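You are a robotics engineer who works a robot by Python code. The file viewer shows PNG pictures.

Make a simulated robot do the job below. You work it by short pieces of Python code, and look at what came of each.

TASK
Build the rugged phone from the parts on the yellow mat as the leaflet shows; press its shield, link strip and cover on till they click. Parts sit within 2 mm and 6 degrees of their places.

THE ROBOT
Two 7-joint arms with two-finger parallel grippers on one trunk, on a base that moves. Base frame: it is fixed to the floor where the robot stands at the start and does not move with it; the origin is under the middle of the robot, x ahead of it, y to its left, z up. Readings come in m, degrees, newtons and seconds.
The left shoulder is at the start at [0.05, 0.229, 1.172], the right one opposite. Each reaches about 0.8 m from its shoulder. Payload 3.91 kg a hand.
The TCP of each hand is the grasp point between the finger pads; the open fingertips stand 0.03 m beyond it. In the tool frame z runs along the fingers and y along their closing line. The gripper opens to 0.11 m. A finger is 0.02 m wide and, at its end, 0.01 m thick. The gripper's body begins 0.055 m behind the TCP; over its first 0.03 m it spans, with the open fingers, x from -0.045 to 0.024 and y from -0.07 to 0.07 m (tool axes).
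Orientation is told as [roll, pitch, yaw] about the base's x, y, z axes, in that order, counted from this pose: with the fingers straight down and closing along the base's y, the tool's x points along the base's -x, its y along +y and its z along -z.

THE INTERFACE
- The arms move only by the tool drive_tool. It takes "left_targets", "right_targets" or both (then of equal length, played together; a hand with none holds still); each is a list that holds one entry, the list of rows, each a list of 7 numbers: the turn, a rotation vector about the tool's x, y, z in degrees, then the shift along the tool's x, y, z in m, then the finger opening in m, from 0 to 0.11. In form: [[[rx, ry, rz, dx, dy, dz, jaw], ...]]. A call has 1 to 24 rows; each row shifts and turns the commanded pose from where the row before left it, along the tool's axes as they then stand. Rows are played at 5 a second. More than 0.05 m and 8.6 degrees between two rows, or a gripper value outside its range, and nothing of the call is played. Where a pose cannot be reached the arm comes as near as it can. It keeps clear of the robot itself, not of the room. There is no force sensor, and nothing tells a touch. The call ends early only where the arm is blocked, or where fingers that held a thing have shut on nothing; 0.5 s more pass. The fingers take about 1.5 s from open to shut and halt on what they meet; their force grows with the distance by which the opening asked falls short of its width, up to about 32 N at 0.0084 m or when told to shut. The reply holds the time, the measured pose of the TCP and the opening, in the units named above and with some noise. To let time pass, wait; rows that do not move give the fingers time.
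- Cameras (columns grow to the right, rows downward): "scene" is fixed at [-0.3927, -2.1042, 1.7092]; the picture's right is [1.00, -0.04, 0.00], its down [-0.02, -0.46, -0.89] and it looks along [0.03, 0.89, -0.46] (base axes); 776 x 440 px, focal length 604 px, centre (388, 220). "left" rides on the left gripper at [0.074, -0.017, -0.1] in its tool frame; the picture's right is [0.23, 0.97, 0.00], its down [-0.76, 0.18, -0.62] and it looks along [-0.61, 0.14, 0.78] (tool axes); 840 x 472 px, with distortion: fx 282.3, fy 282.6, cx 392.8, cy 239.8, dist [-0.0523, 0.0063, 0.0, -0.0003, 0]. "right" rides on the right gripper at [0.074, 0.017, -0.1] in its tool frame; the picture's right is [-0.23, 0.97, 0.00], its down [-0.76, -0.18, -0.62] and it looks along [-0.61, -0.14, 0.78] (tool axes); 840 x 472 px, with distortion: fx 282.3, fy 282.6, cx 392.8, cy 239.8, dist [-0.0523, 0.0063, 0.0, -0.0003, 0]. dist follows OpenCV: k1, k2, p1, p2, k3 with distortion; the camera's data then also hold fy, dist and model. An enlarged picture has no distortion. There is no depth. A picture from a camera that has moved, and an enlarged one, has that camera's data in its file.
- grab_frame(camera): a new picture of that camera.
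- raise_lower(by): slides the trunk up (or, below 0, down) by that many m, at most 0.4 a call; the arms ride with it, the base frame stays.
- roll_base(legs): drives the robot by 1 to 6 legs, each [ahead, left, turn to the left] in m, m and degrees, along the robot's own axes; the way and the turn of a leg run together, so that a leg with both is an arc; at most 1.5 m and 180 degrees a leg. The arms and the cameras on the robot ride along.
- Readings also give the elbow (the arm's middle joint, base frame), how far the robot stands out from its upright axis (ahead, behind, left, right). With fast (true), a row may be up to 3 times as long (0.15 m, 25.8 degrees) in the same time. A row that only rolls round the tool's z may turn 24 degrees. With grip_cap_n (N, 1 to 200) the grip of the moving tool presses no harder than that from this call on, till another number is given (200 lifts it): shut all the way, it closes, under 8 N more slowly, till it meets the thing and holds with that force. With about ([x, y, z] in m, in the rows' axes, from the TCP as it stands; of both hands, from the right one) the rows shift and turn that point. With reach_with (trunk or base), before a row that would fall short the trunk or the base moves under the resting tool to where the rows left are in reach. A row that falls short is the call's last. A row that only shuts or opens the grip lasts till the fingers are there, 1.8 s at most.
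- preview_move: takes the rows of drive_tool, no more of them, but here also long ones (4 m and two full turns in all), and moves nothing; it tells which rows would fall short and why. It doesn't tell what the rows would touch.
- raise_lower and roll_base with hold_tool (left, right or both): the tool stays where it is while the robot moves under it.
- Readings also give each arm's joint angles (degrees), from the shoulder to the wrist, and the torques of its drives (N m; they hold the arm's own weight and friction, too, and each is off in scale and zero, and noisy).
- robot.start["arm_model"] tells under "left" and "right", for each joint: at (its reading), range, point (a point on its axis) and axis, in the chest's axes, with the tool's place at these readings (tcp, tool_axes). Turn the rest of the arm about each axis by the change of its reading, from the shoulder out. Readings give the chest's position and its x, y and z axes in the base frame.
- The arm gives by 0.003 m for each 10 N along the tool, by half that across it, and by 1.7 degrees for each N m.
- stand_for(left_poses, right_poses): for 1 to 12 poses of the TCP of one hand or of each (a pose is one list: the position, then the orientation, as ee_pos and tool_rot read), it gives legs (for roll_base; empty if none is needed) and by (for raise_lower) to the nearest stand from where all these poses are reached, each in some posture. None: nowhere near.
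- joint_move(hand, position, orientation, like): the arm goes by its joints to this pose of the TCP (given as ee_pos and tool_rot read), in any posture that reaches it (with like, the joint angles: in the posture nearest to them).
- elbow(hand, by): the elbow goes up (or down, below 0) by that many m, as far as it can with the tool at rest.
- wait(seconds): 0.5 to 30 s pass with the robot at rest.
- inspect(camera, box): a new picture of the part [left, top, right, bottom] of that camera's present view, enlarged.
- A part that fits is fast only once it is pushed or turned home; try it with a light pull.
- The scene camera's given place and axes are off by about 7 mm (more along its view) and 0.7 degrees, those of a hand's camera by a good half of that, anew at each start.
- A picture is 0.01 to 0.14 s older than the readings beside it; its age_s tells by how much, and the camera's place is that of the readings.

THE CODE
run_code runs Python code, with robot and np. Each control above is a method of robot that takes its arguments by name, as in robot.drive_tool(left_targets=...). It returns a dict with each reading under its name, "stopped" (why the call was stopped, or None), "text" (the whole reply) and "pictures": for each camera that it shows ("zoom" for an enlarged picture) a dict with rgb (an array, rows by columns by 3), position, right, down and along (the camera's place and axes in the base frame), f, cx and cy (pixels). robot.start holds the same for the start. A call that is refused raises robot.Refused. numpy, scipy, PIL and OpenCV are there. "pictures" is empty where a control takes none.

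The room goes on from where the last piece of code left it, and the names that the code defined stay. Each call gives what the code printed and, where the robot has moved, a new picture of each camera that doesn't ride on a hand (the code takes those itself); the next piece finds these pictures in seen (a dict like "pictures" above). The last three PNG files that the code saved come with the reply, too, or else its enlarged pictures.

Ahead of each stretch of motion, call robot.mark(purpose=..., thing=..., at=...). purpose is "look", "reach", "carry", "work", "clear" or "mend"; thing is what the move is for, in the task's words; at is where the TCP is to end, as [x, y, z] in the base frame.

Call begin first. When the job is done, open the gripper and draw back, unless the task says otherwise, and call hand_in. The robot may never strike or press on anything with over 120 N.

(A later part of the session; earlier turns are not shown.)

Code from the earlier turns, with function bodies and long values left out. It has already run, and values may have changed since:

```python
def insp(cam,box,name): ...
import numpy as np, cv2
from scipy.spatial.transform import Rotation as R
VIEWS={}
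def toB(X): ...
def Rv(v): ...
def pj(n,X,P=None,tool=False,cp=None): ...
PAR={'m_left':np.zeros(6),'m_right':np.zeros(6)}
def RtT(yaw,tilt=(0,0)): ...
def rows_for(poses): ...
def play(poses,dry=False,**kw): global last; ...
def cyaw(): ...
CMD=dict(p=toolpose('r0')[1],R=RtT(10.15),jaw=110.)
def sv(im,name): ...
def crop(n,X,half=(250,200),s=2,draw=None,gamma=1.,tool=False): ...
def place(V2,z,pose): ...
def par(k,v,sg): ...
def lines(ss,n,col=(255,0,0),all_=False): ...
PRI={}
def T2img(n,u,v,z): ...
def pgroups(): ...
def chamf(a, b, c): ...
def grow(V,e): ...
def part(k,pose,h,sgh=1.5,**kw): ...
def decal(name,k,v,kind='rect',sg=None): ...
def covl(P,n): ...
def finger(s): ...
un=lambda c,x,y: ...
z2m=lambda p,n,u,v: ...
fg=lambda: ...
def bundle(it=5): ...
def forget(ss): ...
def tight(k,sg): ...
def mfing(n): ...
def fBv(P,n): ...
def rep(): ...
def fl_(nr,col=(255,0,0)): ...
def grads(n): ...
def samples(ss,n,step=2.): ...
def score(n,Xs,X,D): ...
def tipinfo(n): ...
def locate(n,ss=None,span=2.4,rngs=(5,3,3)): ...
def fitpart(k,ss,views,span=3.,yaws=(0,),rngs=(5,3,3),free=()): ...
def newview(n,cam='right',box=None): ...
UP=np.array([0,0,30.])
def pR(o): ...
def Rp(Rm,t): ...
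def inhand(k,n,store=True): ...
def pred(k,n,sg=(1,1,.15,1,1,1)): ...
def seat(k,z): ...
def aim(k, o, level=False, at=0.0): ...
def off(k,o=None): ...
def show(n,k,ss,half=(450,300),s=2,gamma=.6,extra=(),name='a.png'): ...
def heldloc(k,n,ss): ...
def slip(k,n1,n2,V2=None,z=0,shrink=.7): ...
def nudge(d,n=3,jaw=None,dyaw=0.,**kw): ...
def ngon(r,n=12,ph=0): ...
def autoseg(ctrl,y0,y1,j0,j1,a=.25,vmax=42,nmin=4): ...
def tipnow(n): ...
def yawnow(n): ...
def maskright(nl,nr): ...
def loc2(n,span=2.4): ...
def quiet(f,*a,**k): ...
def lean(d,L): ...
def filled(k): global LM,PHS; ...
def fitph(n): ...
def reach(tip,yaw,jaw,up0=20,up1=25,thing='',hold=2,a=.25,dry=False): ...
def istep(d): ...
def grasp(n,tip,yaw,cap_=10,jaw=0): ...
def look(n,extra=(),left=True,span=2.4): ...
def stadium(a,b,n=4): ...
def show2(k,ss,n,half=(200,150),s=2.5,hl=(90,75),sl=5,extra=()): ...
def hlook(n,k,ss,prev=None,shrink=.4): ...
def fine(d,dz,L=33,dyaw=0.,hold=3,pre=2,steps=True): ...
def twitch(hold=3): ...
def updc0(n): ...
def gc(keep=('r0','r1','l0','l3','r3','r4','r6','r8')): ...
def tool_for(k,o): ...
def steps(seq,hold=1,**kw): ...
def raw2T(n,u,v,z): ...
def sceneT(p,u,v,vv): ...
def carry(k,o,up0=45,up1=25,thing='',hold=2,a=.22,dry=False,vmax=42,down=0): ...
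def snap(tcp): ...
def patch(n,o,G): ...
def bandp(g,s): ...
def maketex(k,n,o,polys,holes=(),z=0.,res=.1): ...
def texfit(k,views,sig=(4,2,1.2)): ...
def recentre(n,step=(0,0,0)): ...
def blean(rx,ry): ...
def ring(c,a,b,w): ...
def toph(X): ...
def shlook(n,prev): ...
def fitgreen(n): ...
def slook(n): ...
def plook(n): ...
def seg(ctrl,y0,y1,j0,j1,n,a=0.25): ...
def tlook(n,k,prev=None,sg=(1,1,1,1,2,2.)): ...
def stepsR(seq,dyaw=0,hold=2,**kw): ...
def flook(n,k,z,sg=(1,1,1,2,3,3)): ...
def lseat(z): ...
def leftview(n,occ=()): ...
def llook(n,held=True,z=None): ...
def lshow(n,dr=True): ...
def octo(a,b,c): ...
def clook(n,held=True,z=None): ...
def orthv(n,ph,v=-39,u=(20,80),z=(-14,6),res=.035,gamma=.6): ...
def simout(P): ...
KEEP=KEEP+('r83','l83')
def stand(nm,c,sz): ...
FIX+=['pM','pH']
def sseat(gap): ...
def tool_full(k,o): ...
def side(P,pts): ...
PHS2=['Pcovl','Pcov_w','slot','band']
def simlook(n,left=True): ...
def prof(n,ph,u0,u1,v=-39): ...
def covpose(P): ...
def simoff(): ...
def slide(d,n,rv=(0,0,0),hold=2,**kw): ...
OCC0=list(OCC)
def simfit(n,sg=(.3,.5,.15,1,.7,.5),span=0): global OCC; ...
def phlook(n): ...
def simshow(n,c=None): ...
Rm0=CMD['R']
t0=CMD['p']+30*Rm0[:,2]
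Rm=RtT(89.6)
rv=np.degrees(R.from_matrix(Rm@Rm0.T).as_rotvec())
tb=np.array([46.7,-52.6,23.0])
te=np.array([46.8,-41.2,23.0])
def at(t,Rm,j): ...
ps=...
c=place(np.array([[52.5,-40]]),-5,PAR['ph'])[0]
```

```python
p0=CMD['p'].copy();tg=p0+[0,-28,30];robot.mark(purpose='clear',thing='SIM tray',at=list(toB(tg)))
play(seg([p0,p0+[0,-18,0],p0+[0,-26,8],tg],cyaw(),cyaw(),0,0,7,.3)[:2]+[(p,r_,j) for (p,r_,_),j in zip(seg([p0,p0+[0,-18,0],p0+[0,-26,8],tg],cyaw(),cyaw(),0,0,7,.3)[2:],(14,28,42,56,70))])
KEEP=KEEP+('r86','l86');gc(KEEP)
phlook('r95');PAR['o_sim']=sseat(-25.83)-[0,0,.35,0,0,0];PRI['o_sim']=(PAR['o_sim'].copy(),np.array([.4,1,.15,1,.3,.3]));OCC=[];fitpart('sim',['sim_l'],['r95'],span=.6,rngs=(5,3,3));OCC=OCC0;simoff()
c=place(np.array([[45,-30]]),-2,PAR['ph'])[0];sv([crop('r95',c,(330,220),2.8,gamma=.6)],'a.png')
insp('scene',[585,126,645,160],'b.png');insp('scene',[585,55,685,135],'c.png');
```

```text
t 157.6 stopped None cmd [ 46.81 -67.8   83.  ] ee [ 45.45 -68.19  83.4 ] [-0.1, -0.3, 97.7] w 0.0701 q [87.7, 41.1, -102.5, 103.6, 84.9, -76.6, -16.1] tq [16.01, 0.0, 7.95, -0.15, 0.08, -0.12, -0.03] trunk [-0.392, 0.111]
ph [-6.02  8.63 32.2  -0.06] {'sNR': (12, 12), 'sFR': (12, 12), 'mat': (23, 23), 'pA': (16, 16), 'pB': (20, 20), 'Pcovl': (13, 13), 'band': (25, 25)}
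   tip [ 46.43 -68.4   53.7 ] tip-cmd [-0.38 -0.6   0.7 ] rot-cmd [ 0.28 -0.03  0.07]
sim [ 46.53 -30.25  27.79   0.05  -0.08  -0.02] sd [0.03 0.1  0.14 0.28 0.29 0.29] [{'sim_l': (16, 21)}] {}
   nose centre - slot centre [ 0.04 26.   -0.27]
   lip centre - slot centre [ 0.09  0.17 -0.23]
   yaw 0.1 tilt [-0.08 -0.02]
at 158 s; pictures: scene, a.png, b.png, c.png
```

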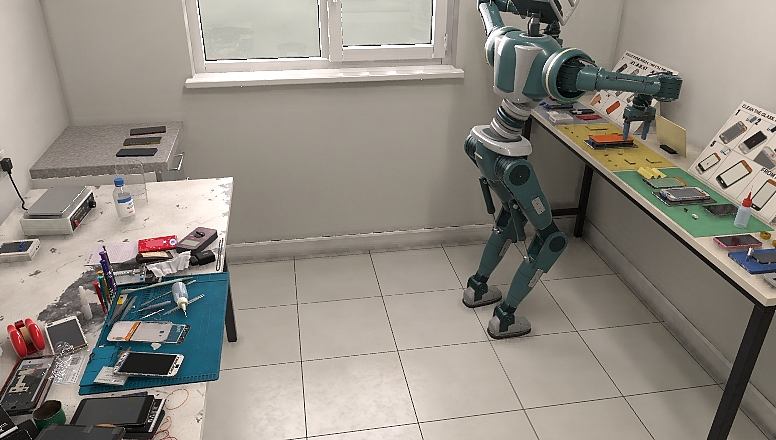

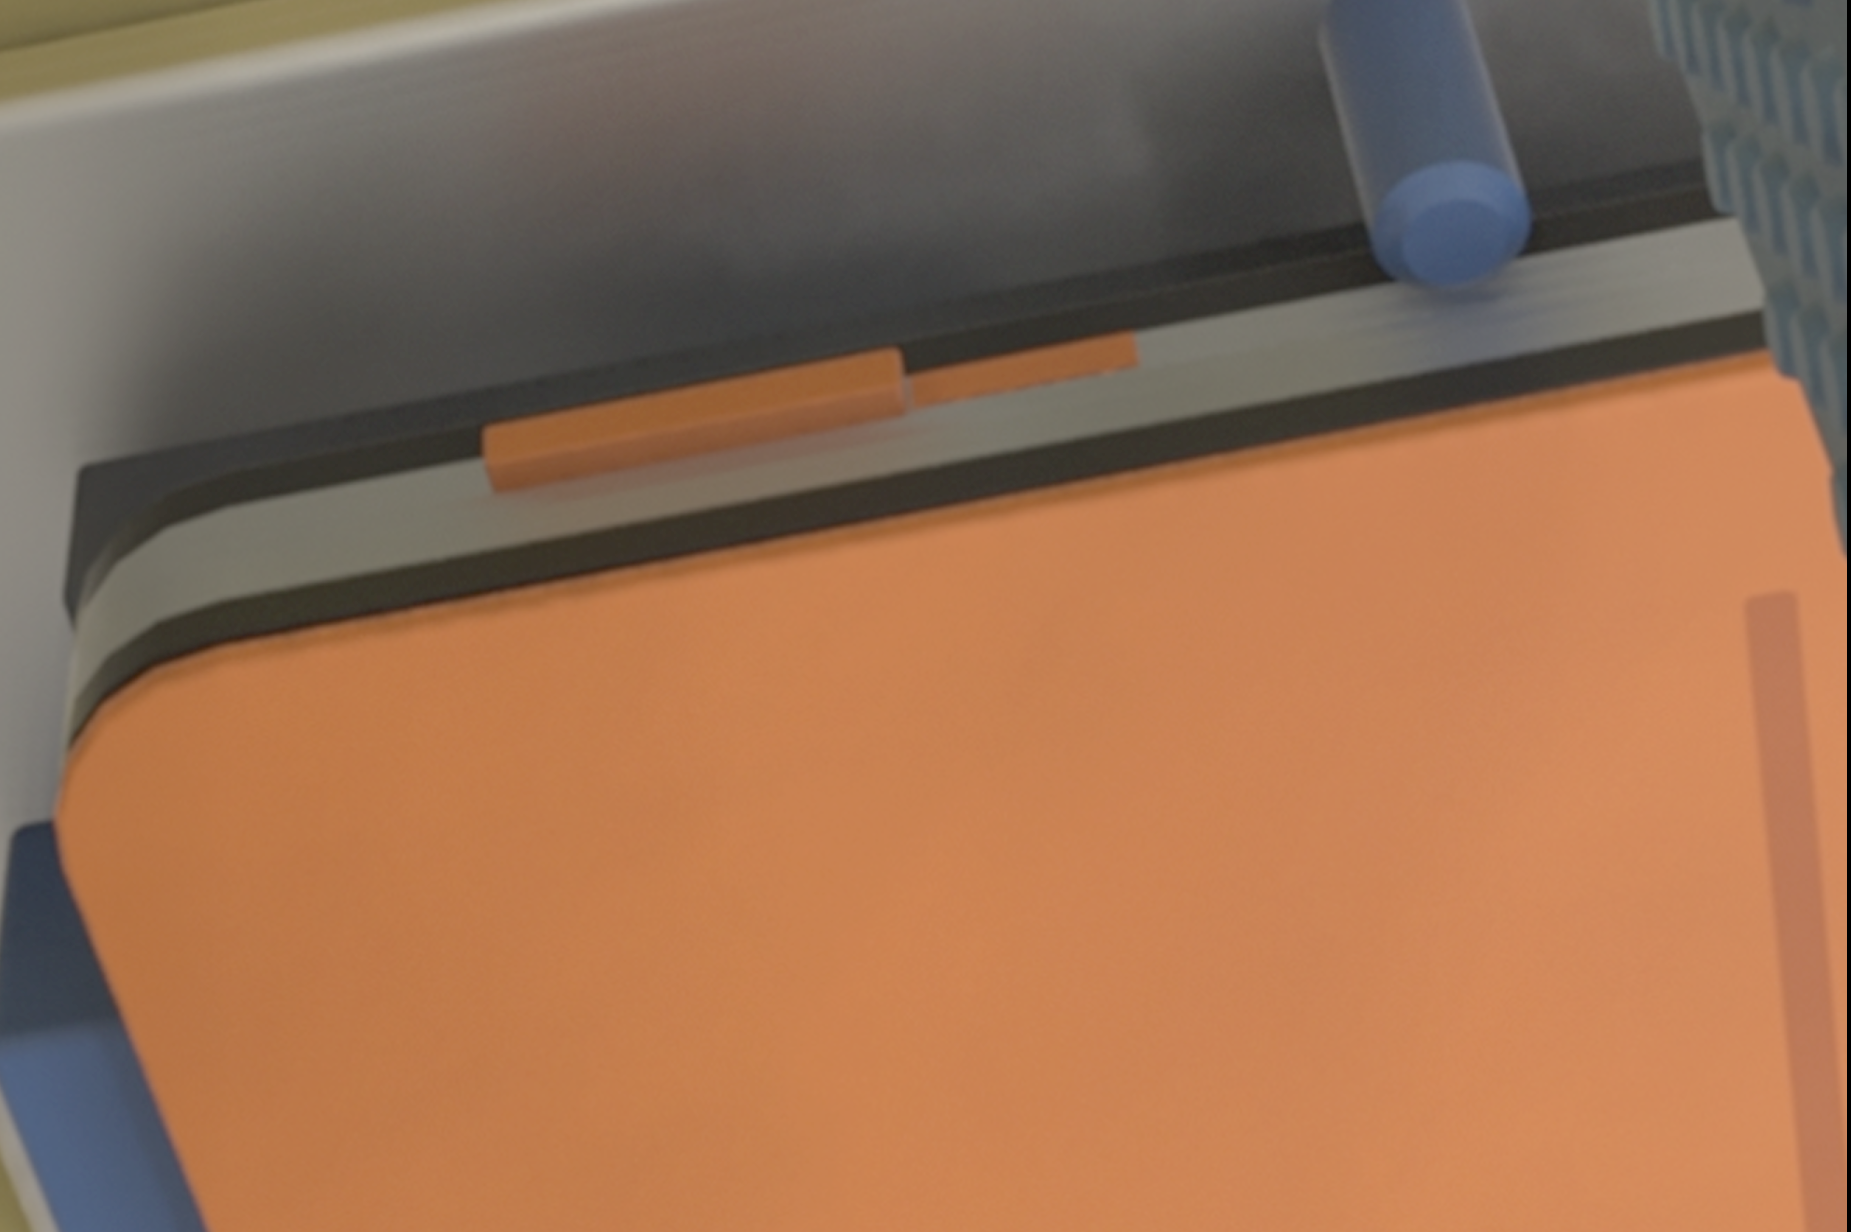

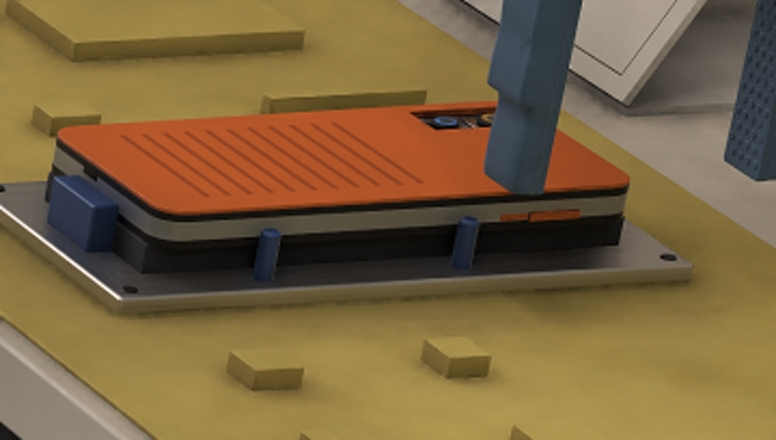

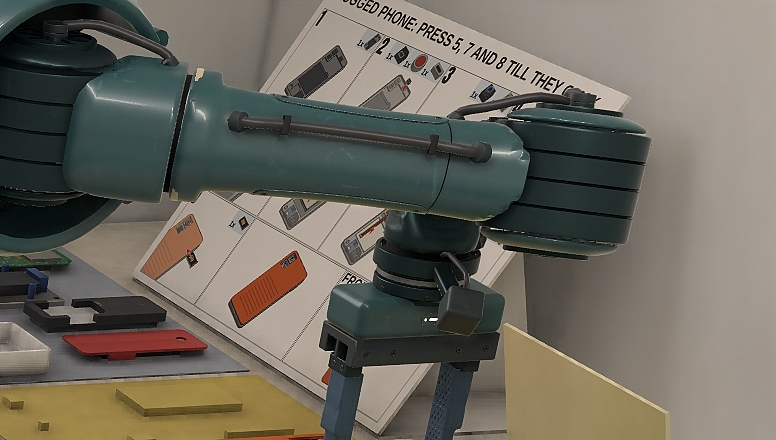

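```python
l='l95';newview(l,'left');PAR['v_'+l]=PAR['v_l83'].copy();PRI['v_'+l]=(PAR['v_l83'].copy(),np.array([.5,.3,.3,.05,.05,.05]));maskright(l,'r95');locate(l,FIX,span=0,rngs=(4,3))
par('o_cov',covpose(PAR),(1,1,1,1,1,1));fitpart('cov',['cov_w','covl'],['r95',l],span=0,rngs=(4,3,3));off('cov')
insp('scene',[540,105,700,195],'b.png')
im=VIEWS['r0']['rgb'];print(im.shape)
# leaflet plane: bottom edge u=154, leaning back 31 deg
def leaf(n):
    s,v=np.mgrid[330:-10:-.3,520:90:-.3];X=np.stack([154+s*np.sin(np.radians(31)),v,4+s*np.cos(np.radians(31))],-1);uv=pj(n,X).astype(np.float32)
    return cv2.remap(VIEWS[n]['rgb'],uv[...,0],uv[...,1],cv2.INTER_CUBIC)
sv([leaf('r0')],'a.png')
sv([crop(l,PAR['o_cov'][:3],(400,440),1.3,gamma=.7)],'c.png')
```

```text
l95 inl 183 / 203 d [-0.54  0.22 -0.1  -0.01  0.09  0.04] sd [0.06 0.05 0.11 0.01 0.01 0.01]
cov [-6.    8.55 36.01  0.29 -0.09  0.04] sd [0.01 0.02 0.02 0.02 0.03 0.03] [{'covl': (13, 13)}, {'cov_w': (33, 34), 'covl': (55, 55)}] {}
   bottom centre - seat [ 0.02 -0.09  1.76] top [ 0.03 -0.09  3.81] yaw 0.35 tilt [-0.09  0.04]
(1260, 2475, 3)
at 158 s; pictures: b.png, a.png, c.png
```

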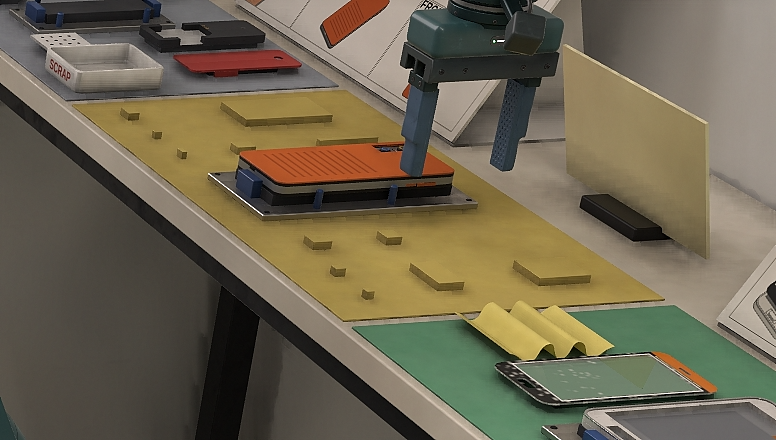

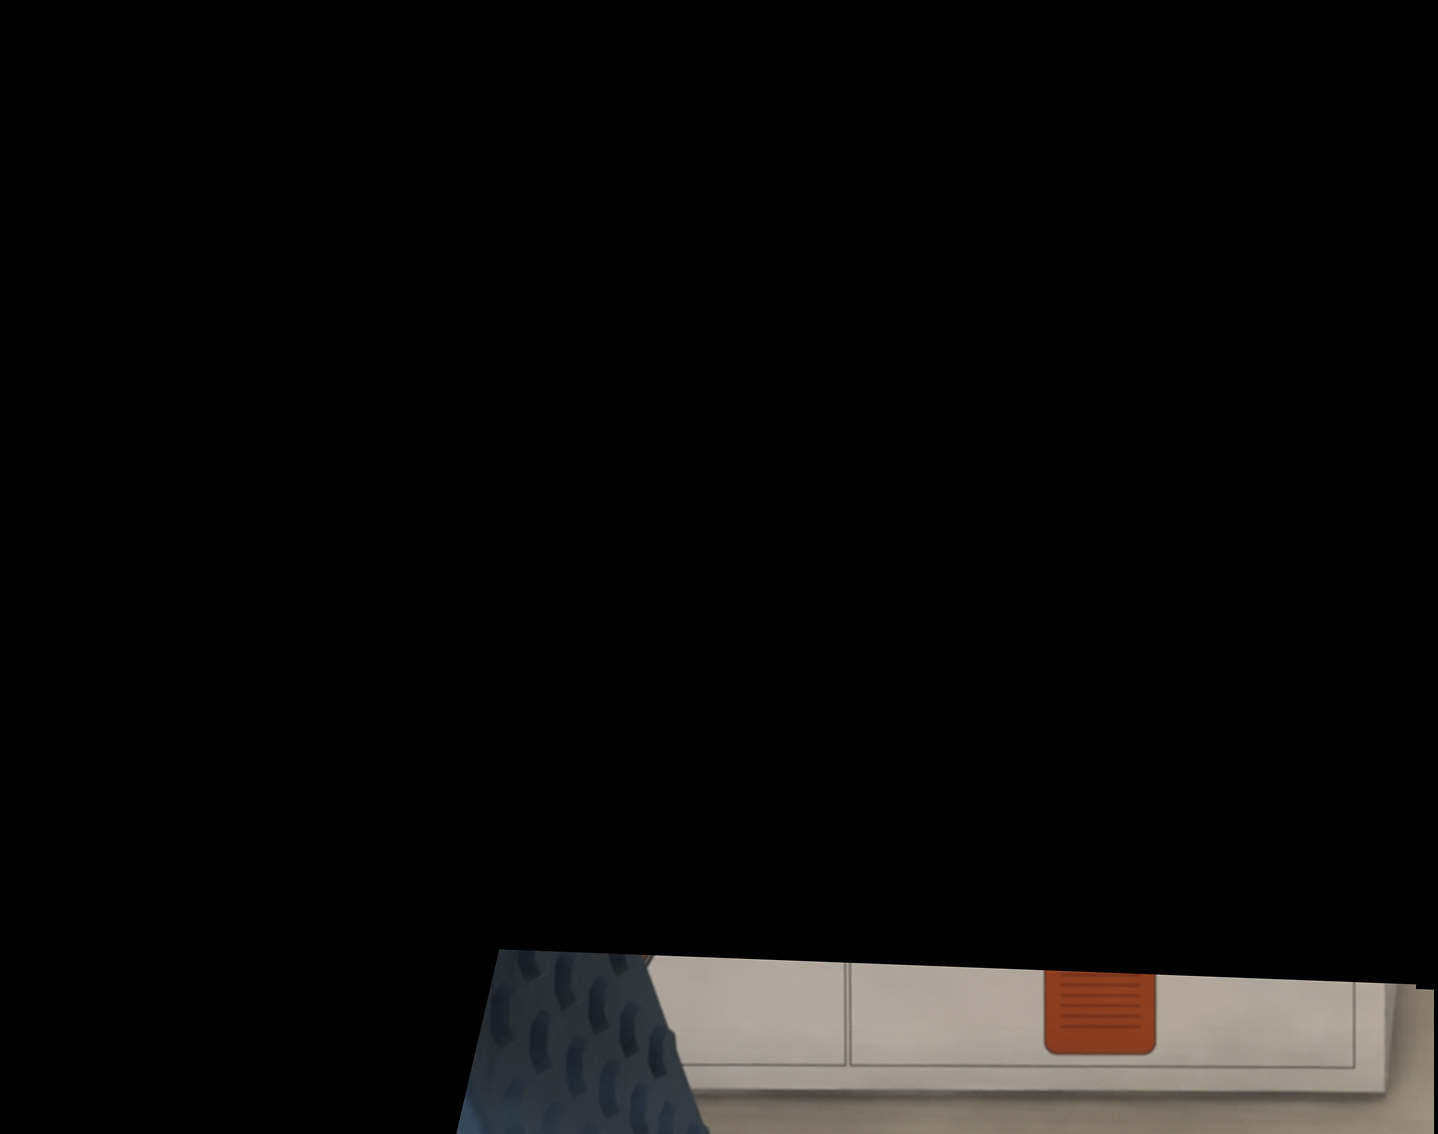

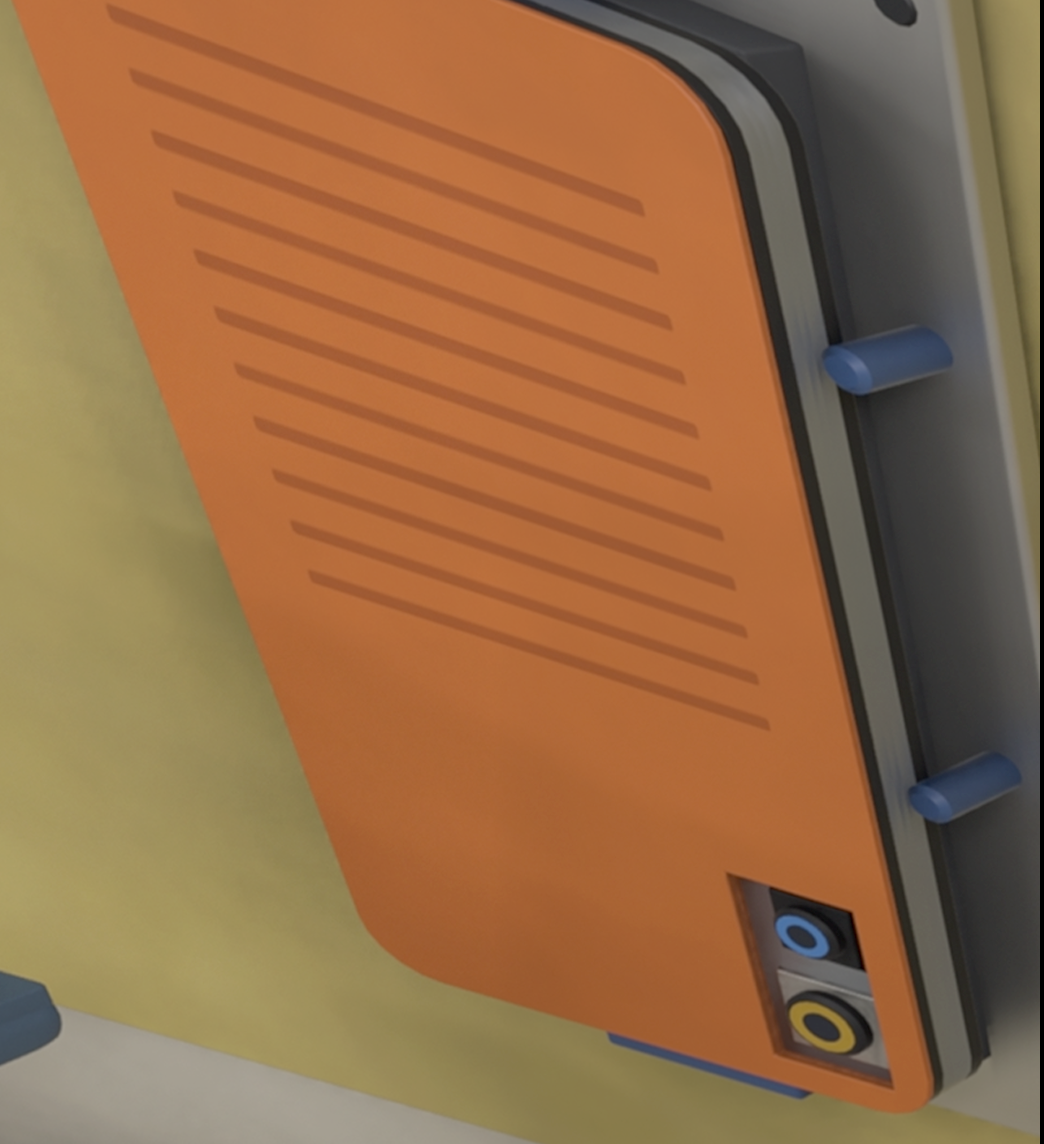

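```python
p0=CMD['p'].copy();tg=p0+[-70,-50,90];ps=seg([p0,p0+[-10,-20,45],tg],cyaw(),cyaw(),70,100,7,.3)
t=robot.preview_move(right_targets=[rows_for(ps)])['text'];print(t);assert 'every row' in t
robot.mark(purpose='clear',thing='rugged phone',at=list(toB(tg)));play(ps)
insp('scene',[585,126,645,160],'a.png');insp('scene',[590,60,690,140],'b.png');
```

```text
every row is in reach
t 159.4 stopped None cmd [ -23.19 -117.8   173.  ] ee [ -24.68 -118.82  173.9 ] [-0.2, -0.3, 97.7] w 0.1002 q [97.4, 55.9, -97.8, 125.3, 92.2, -85.9, -10.5] tq [11.99, -1.41, 7.09, -1.03, 0.11, -0.12, -0.03] trunk [-0.392, 0.111]
at 159 s; pictures: scene, a.png, b.png
```

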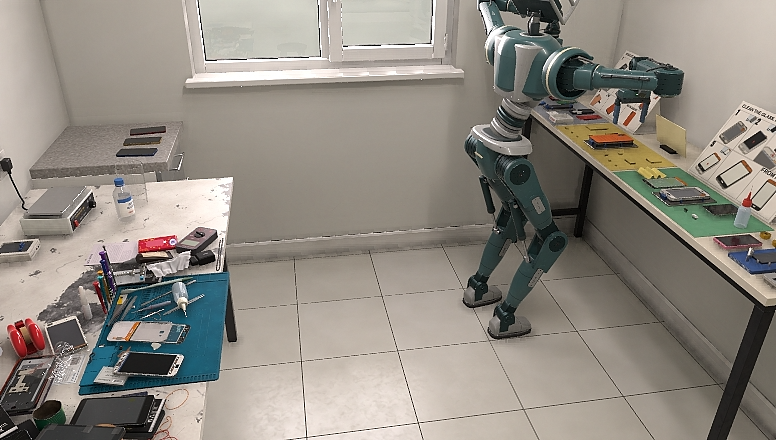

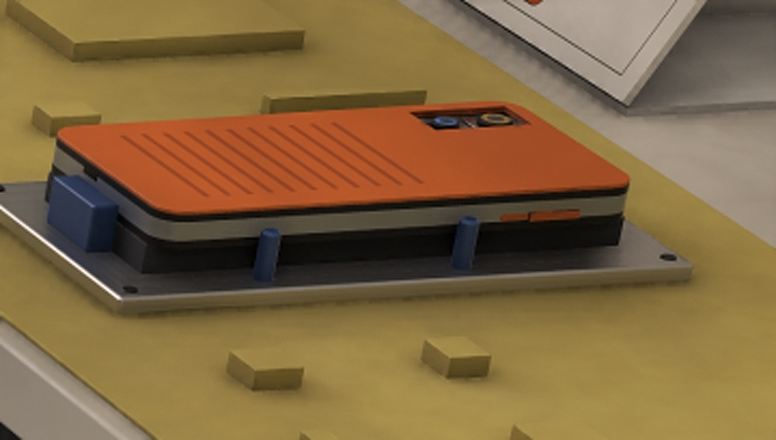

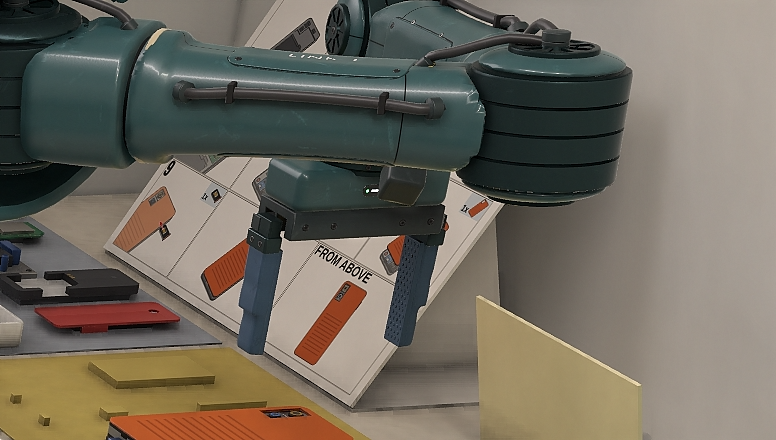

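Request:
hand_in()

```text
Handed in.
```

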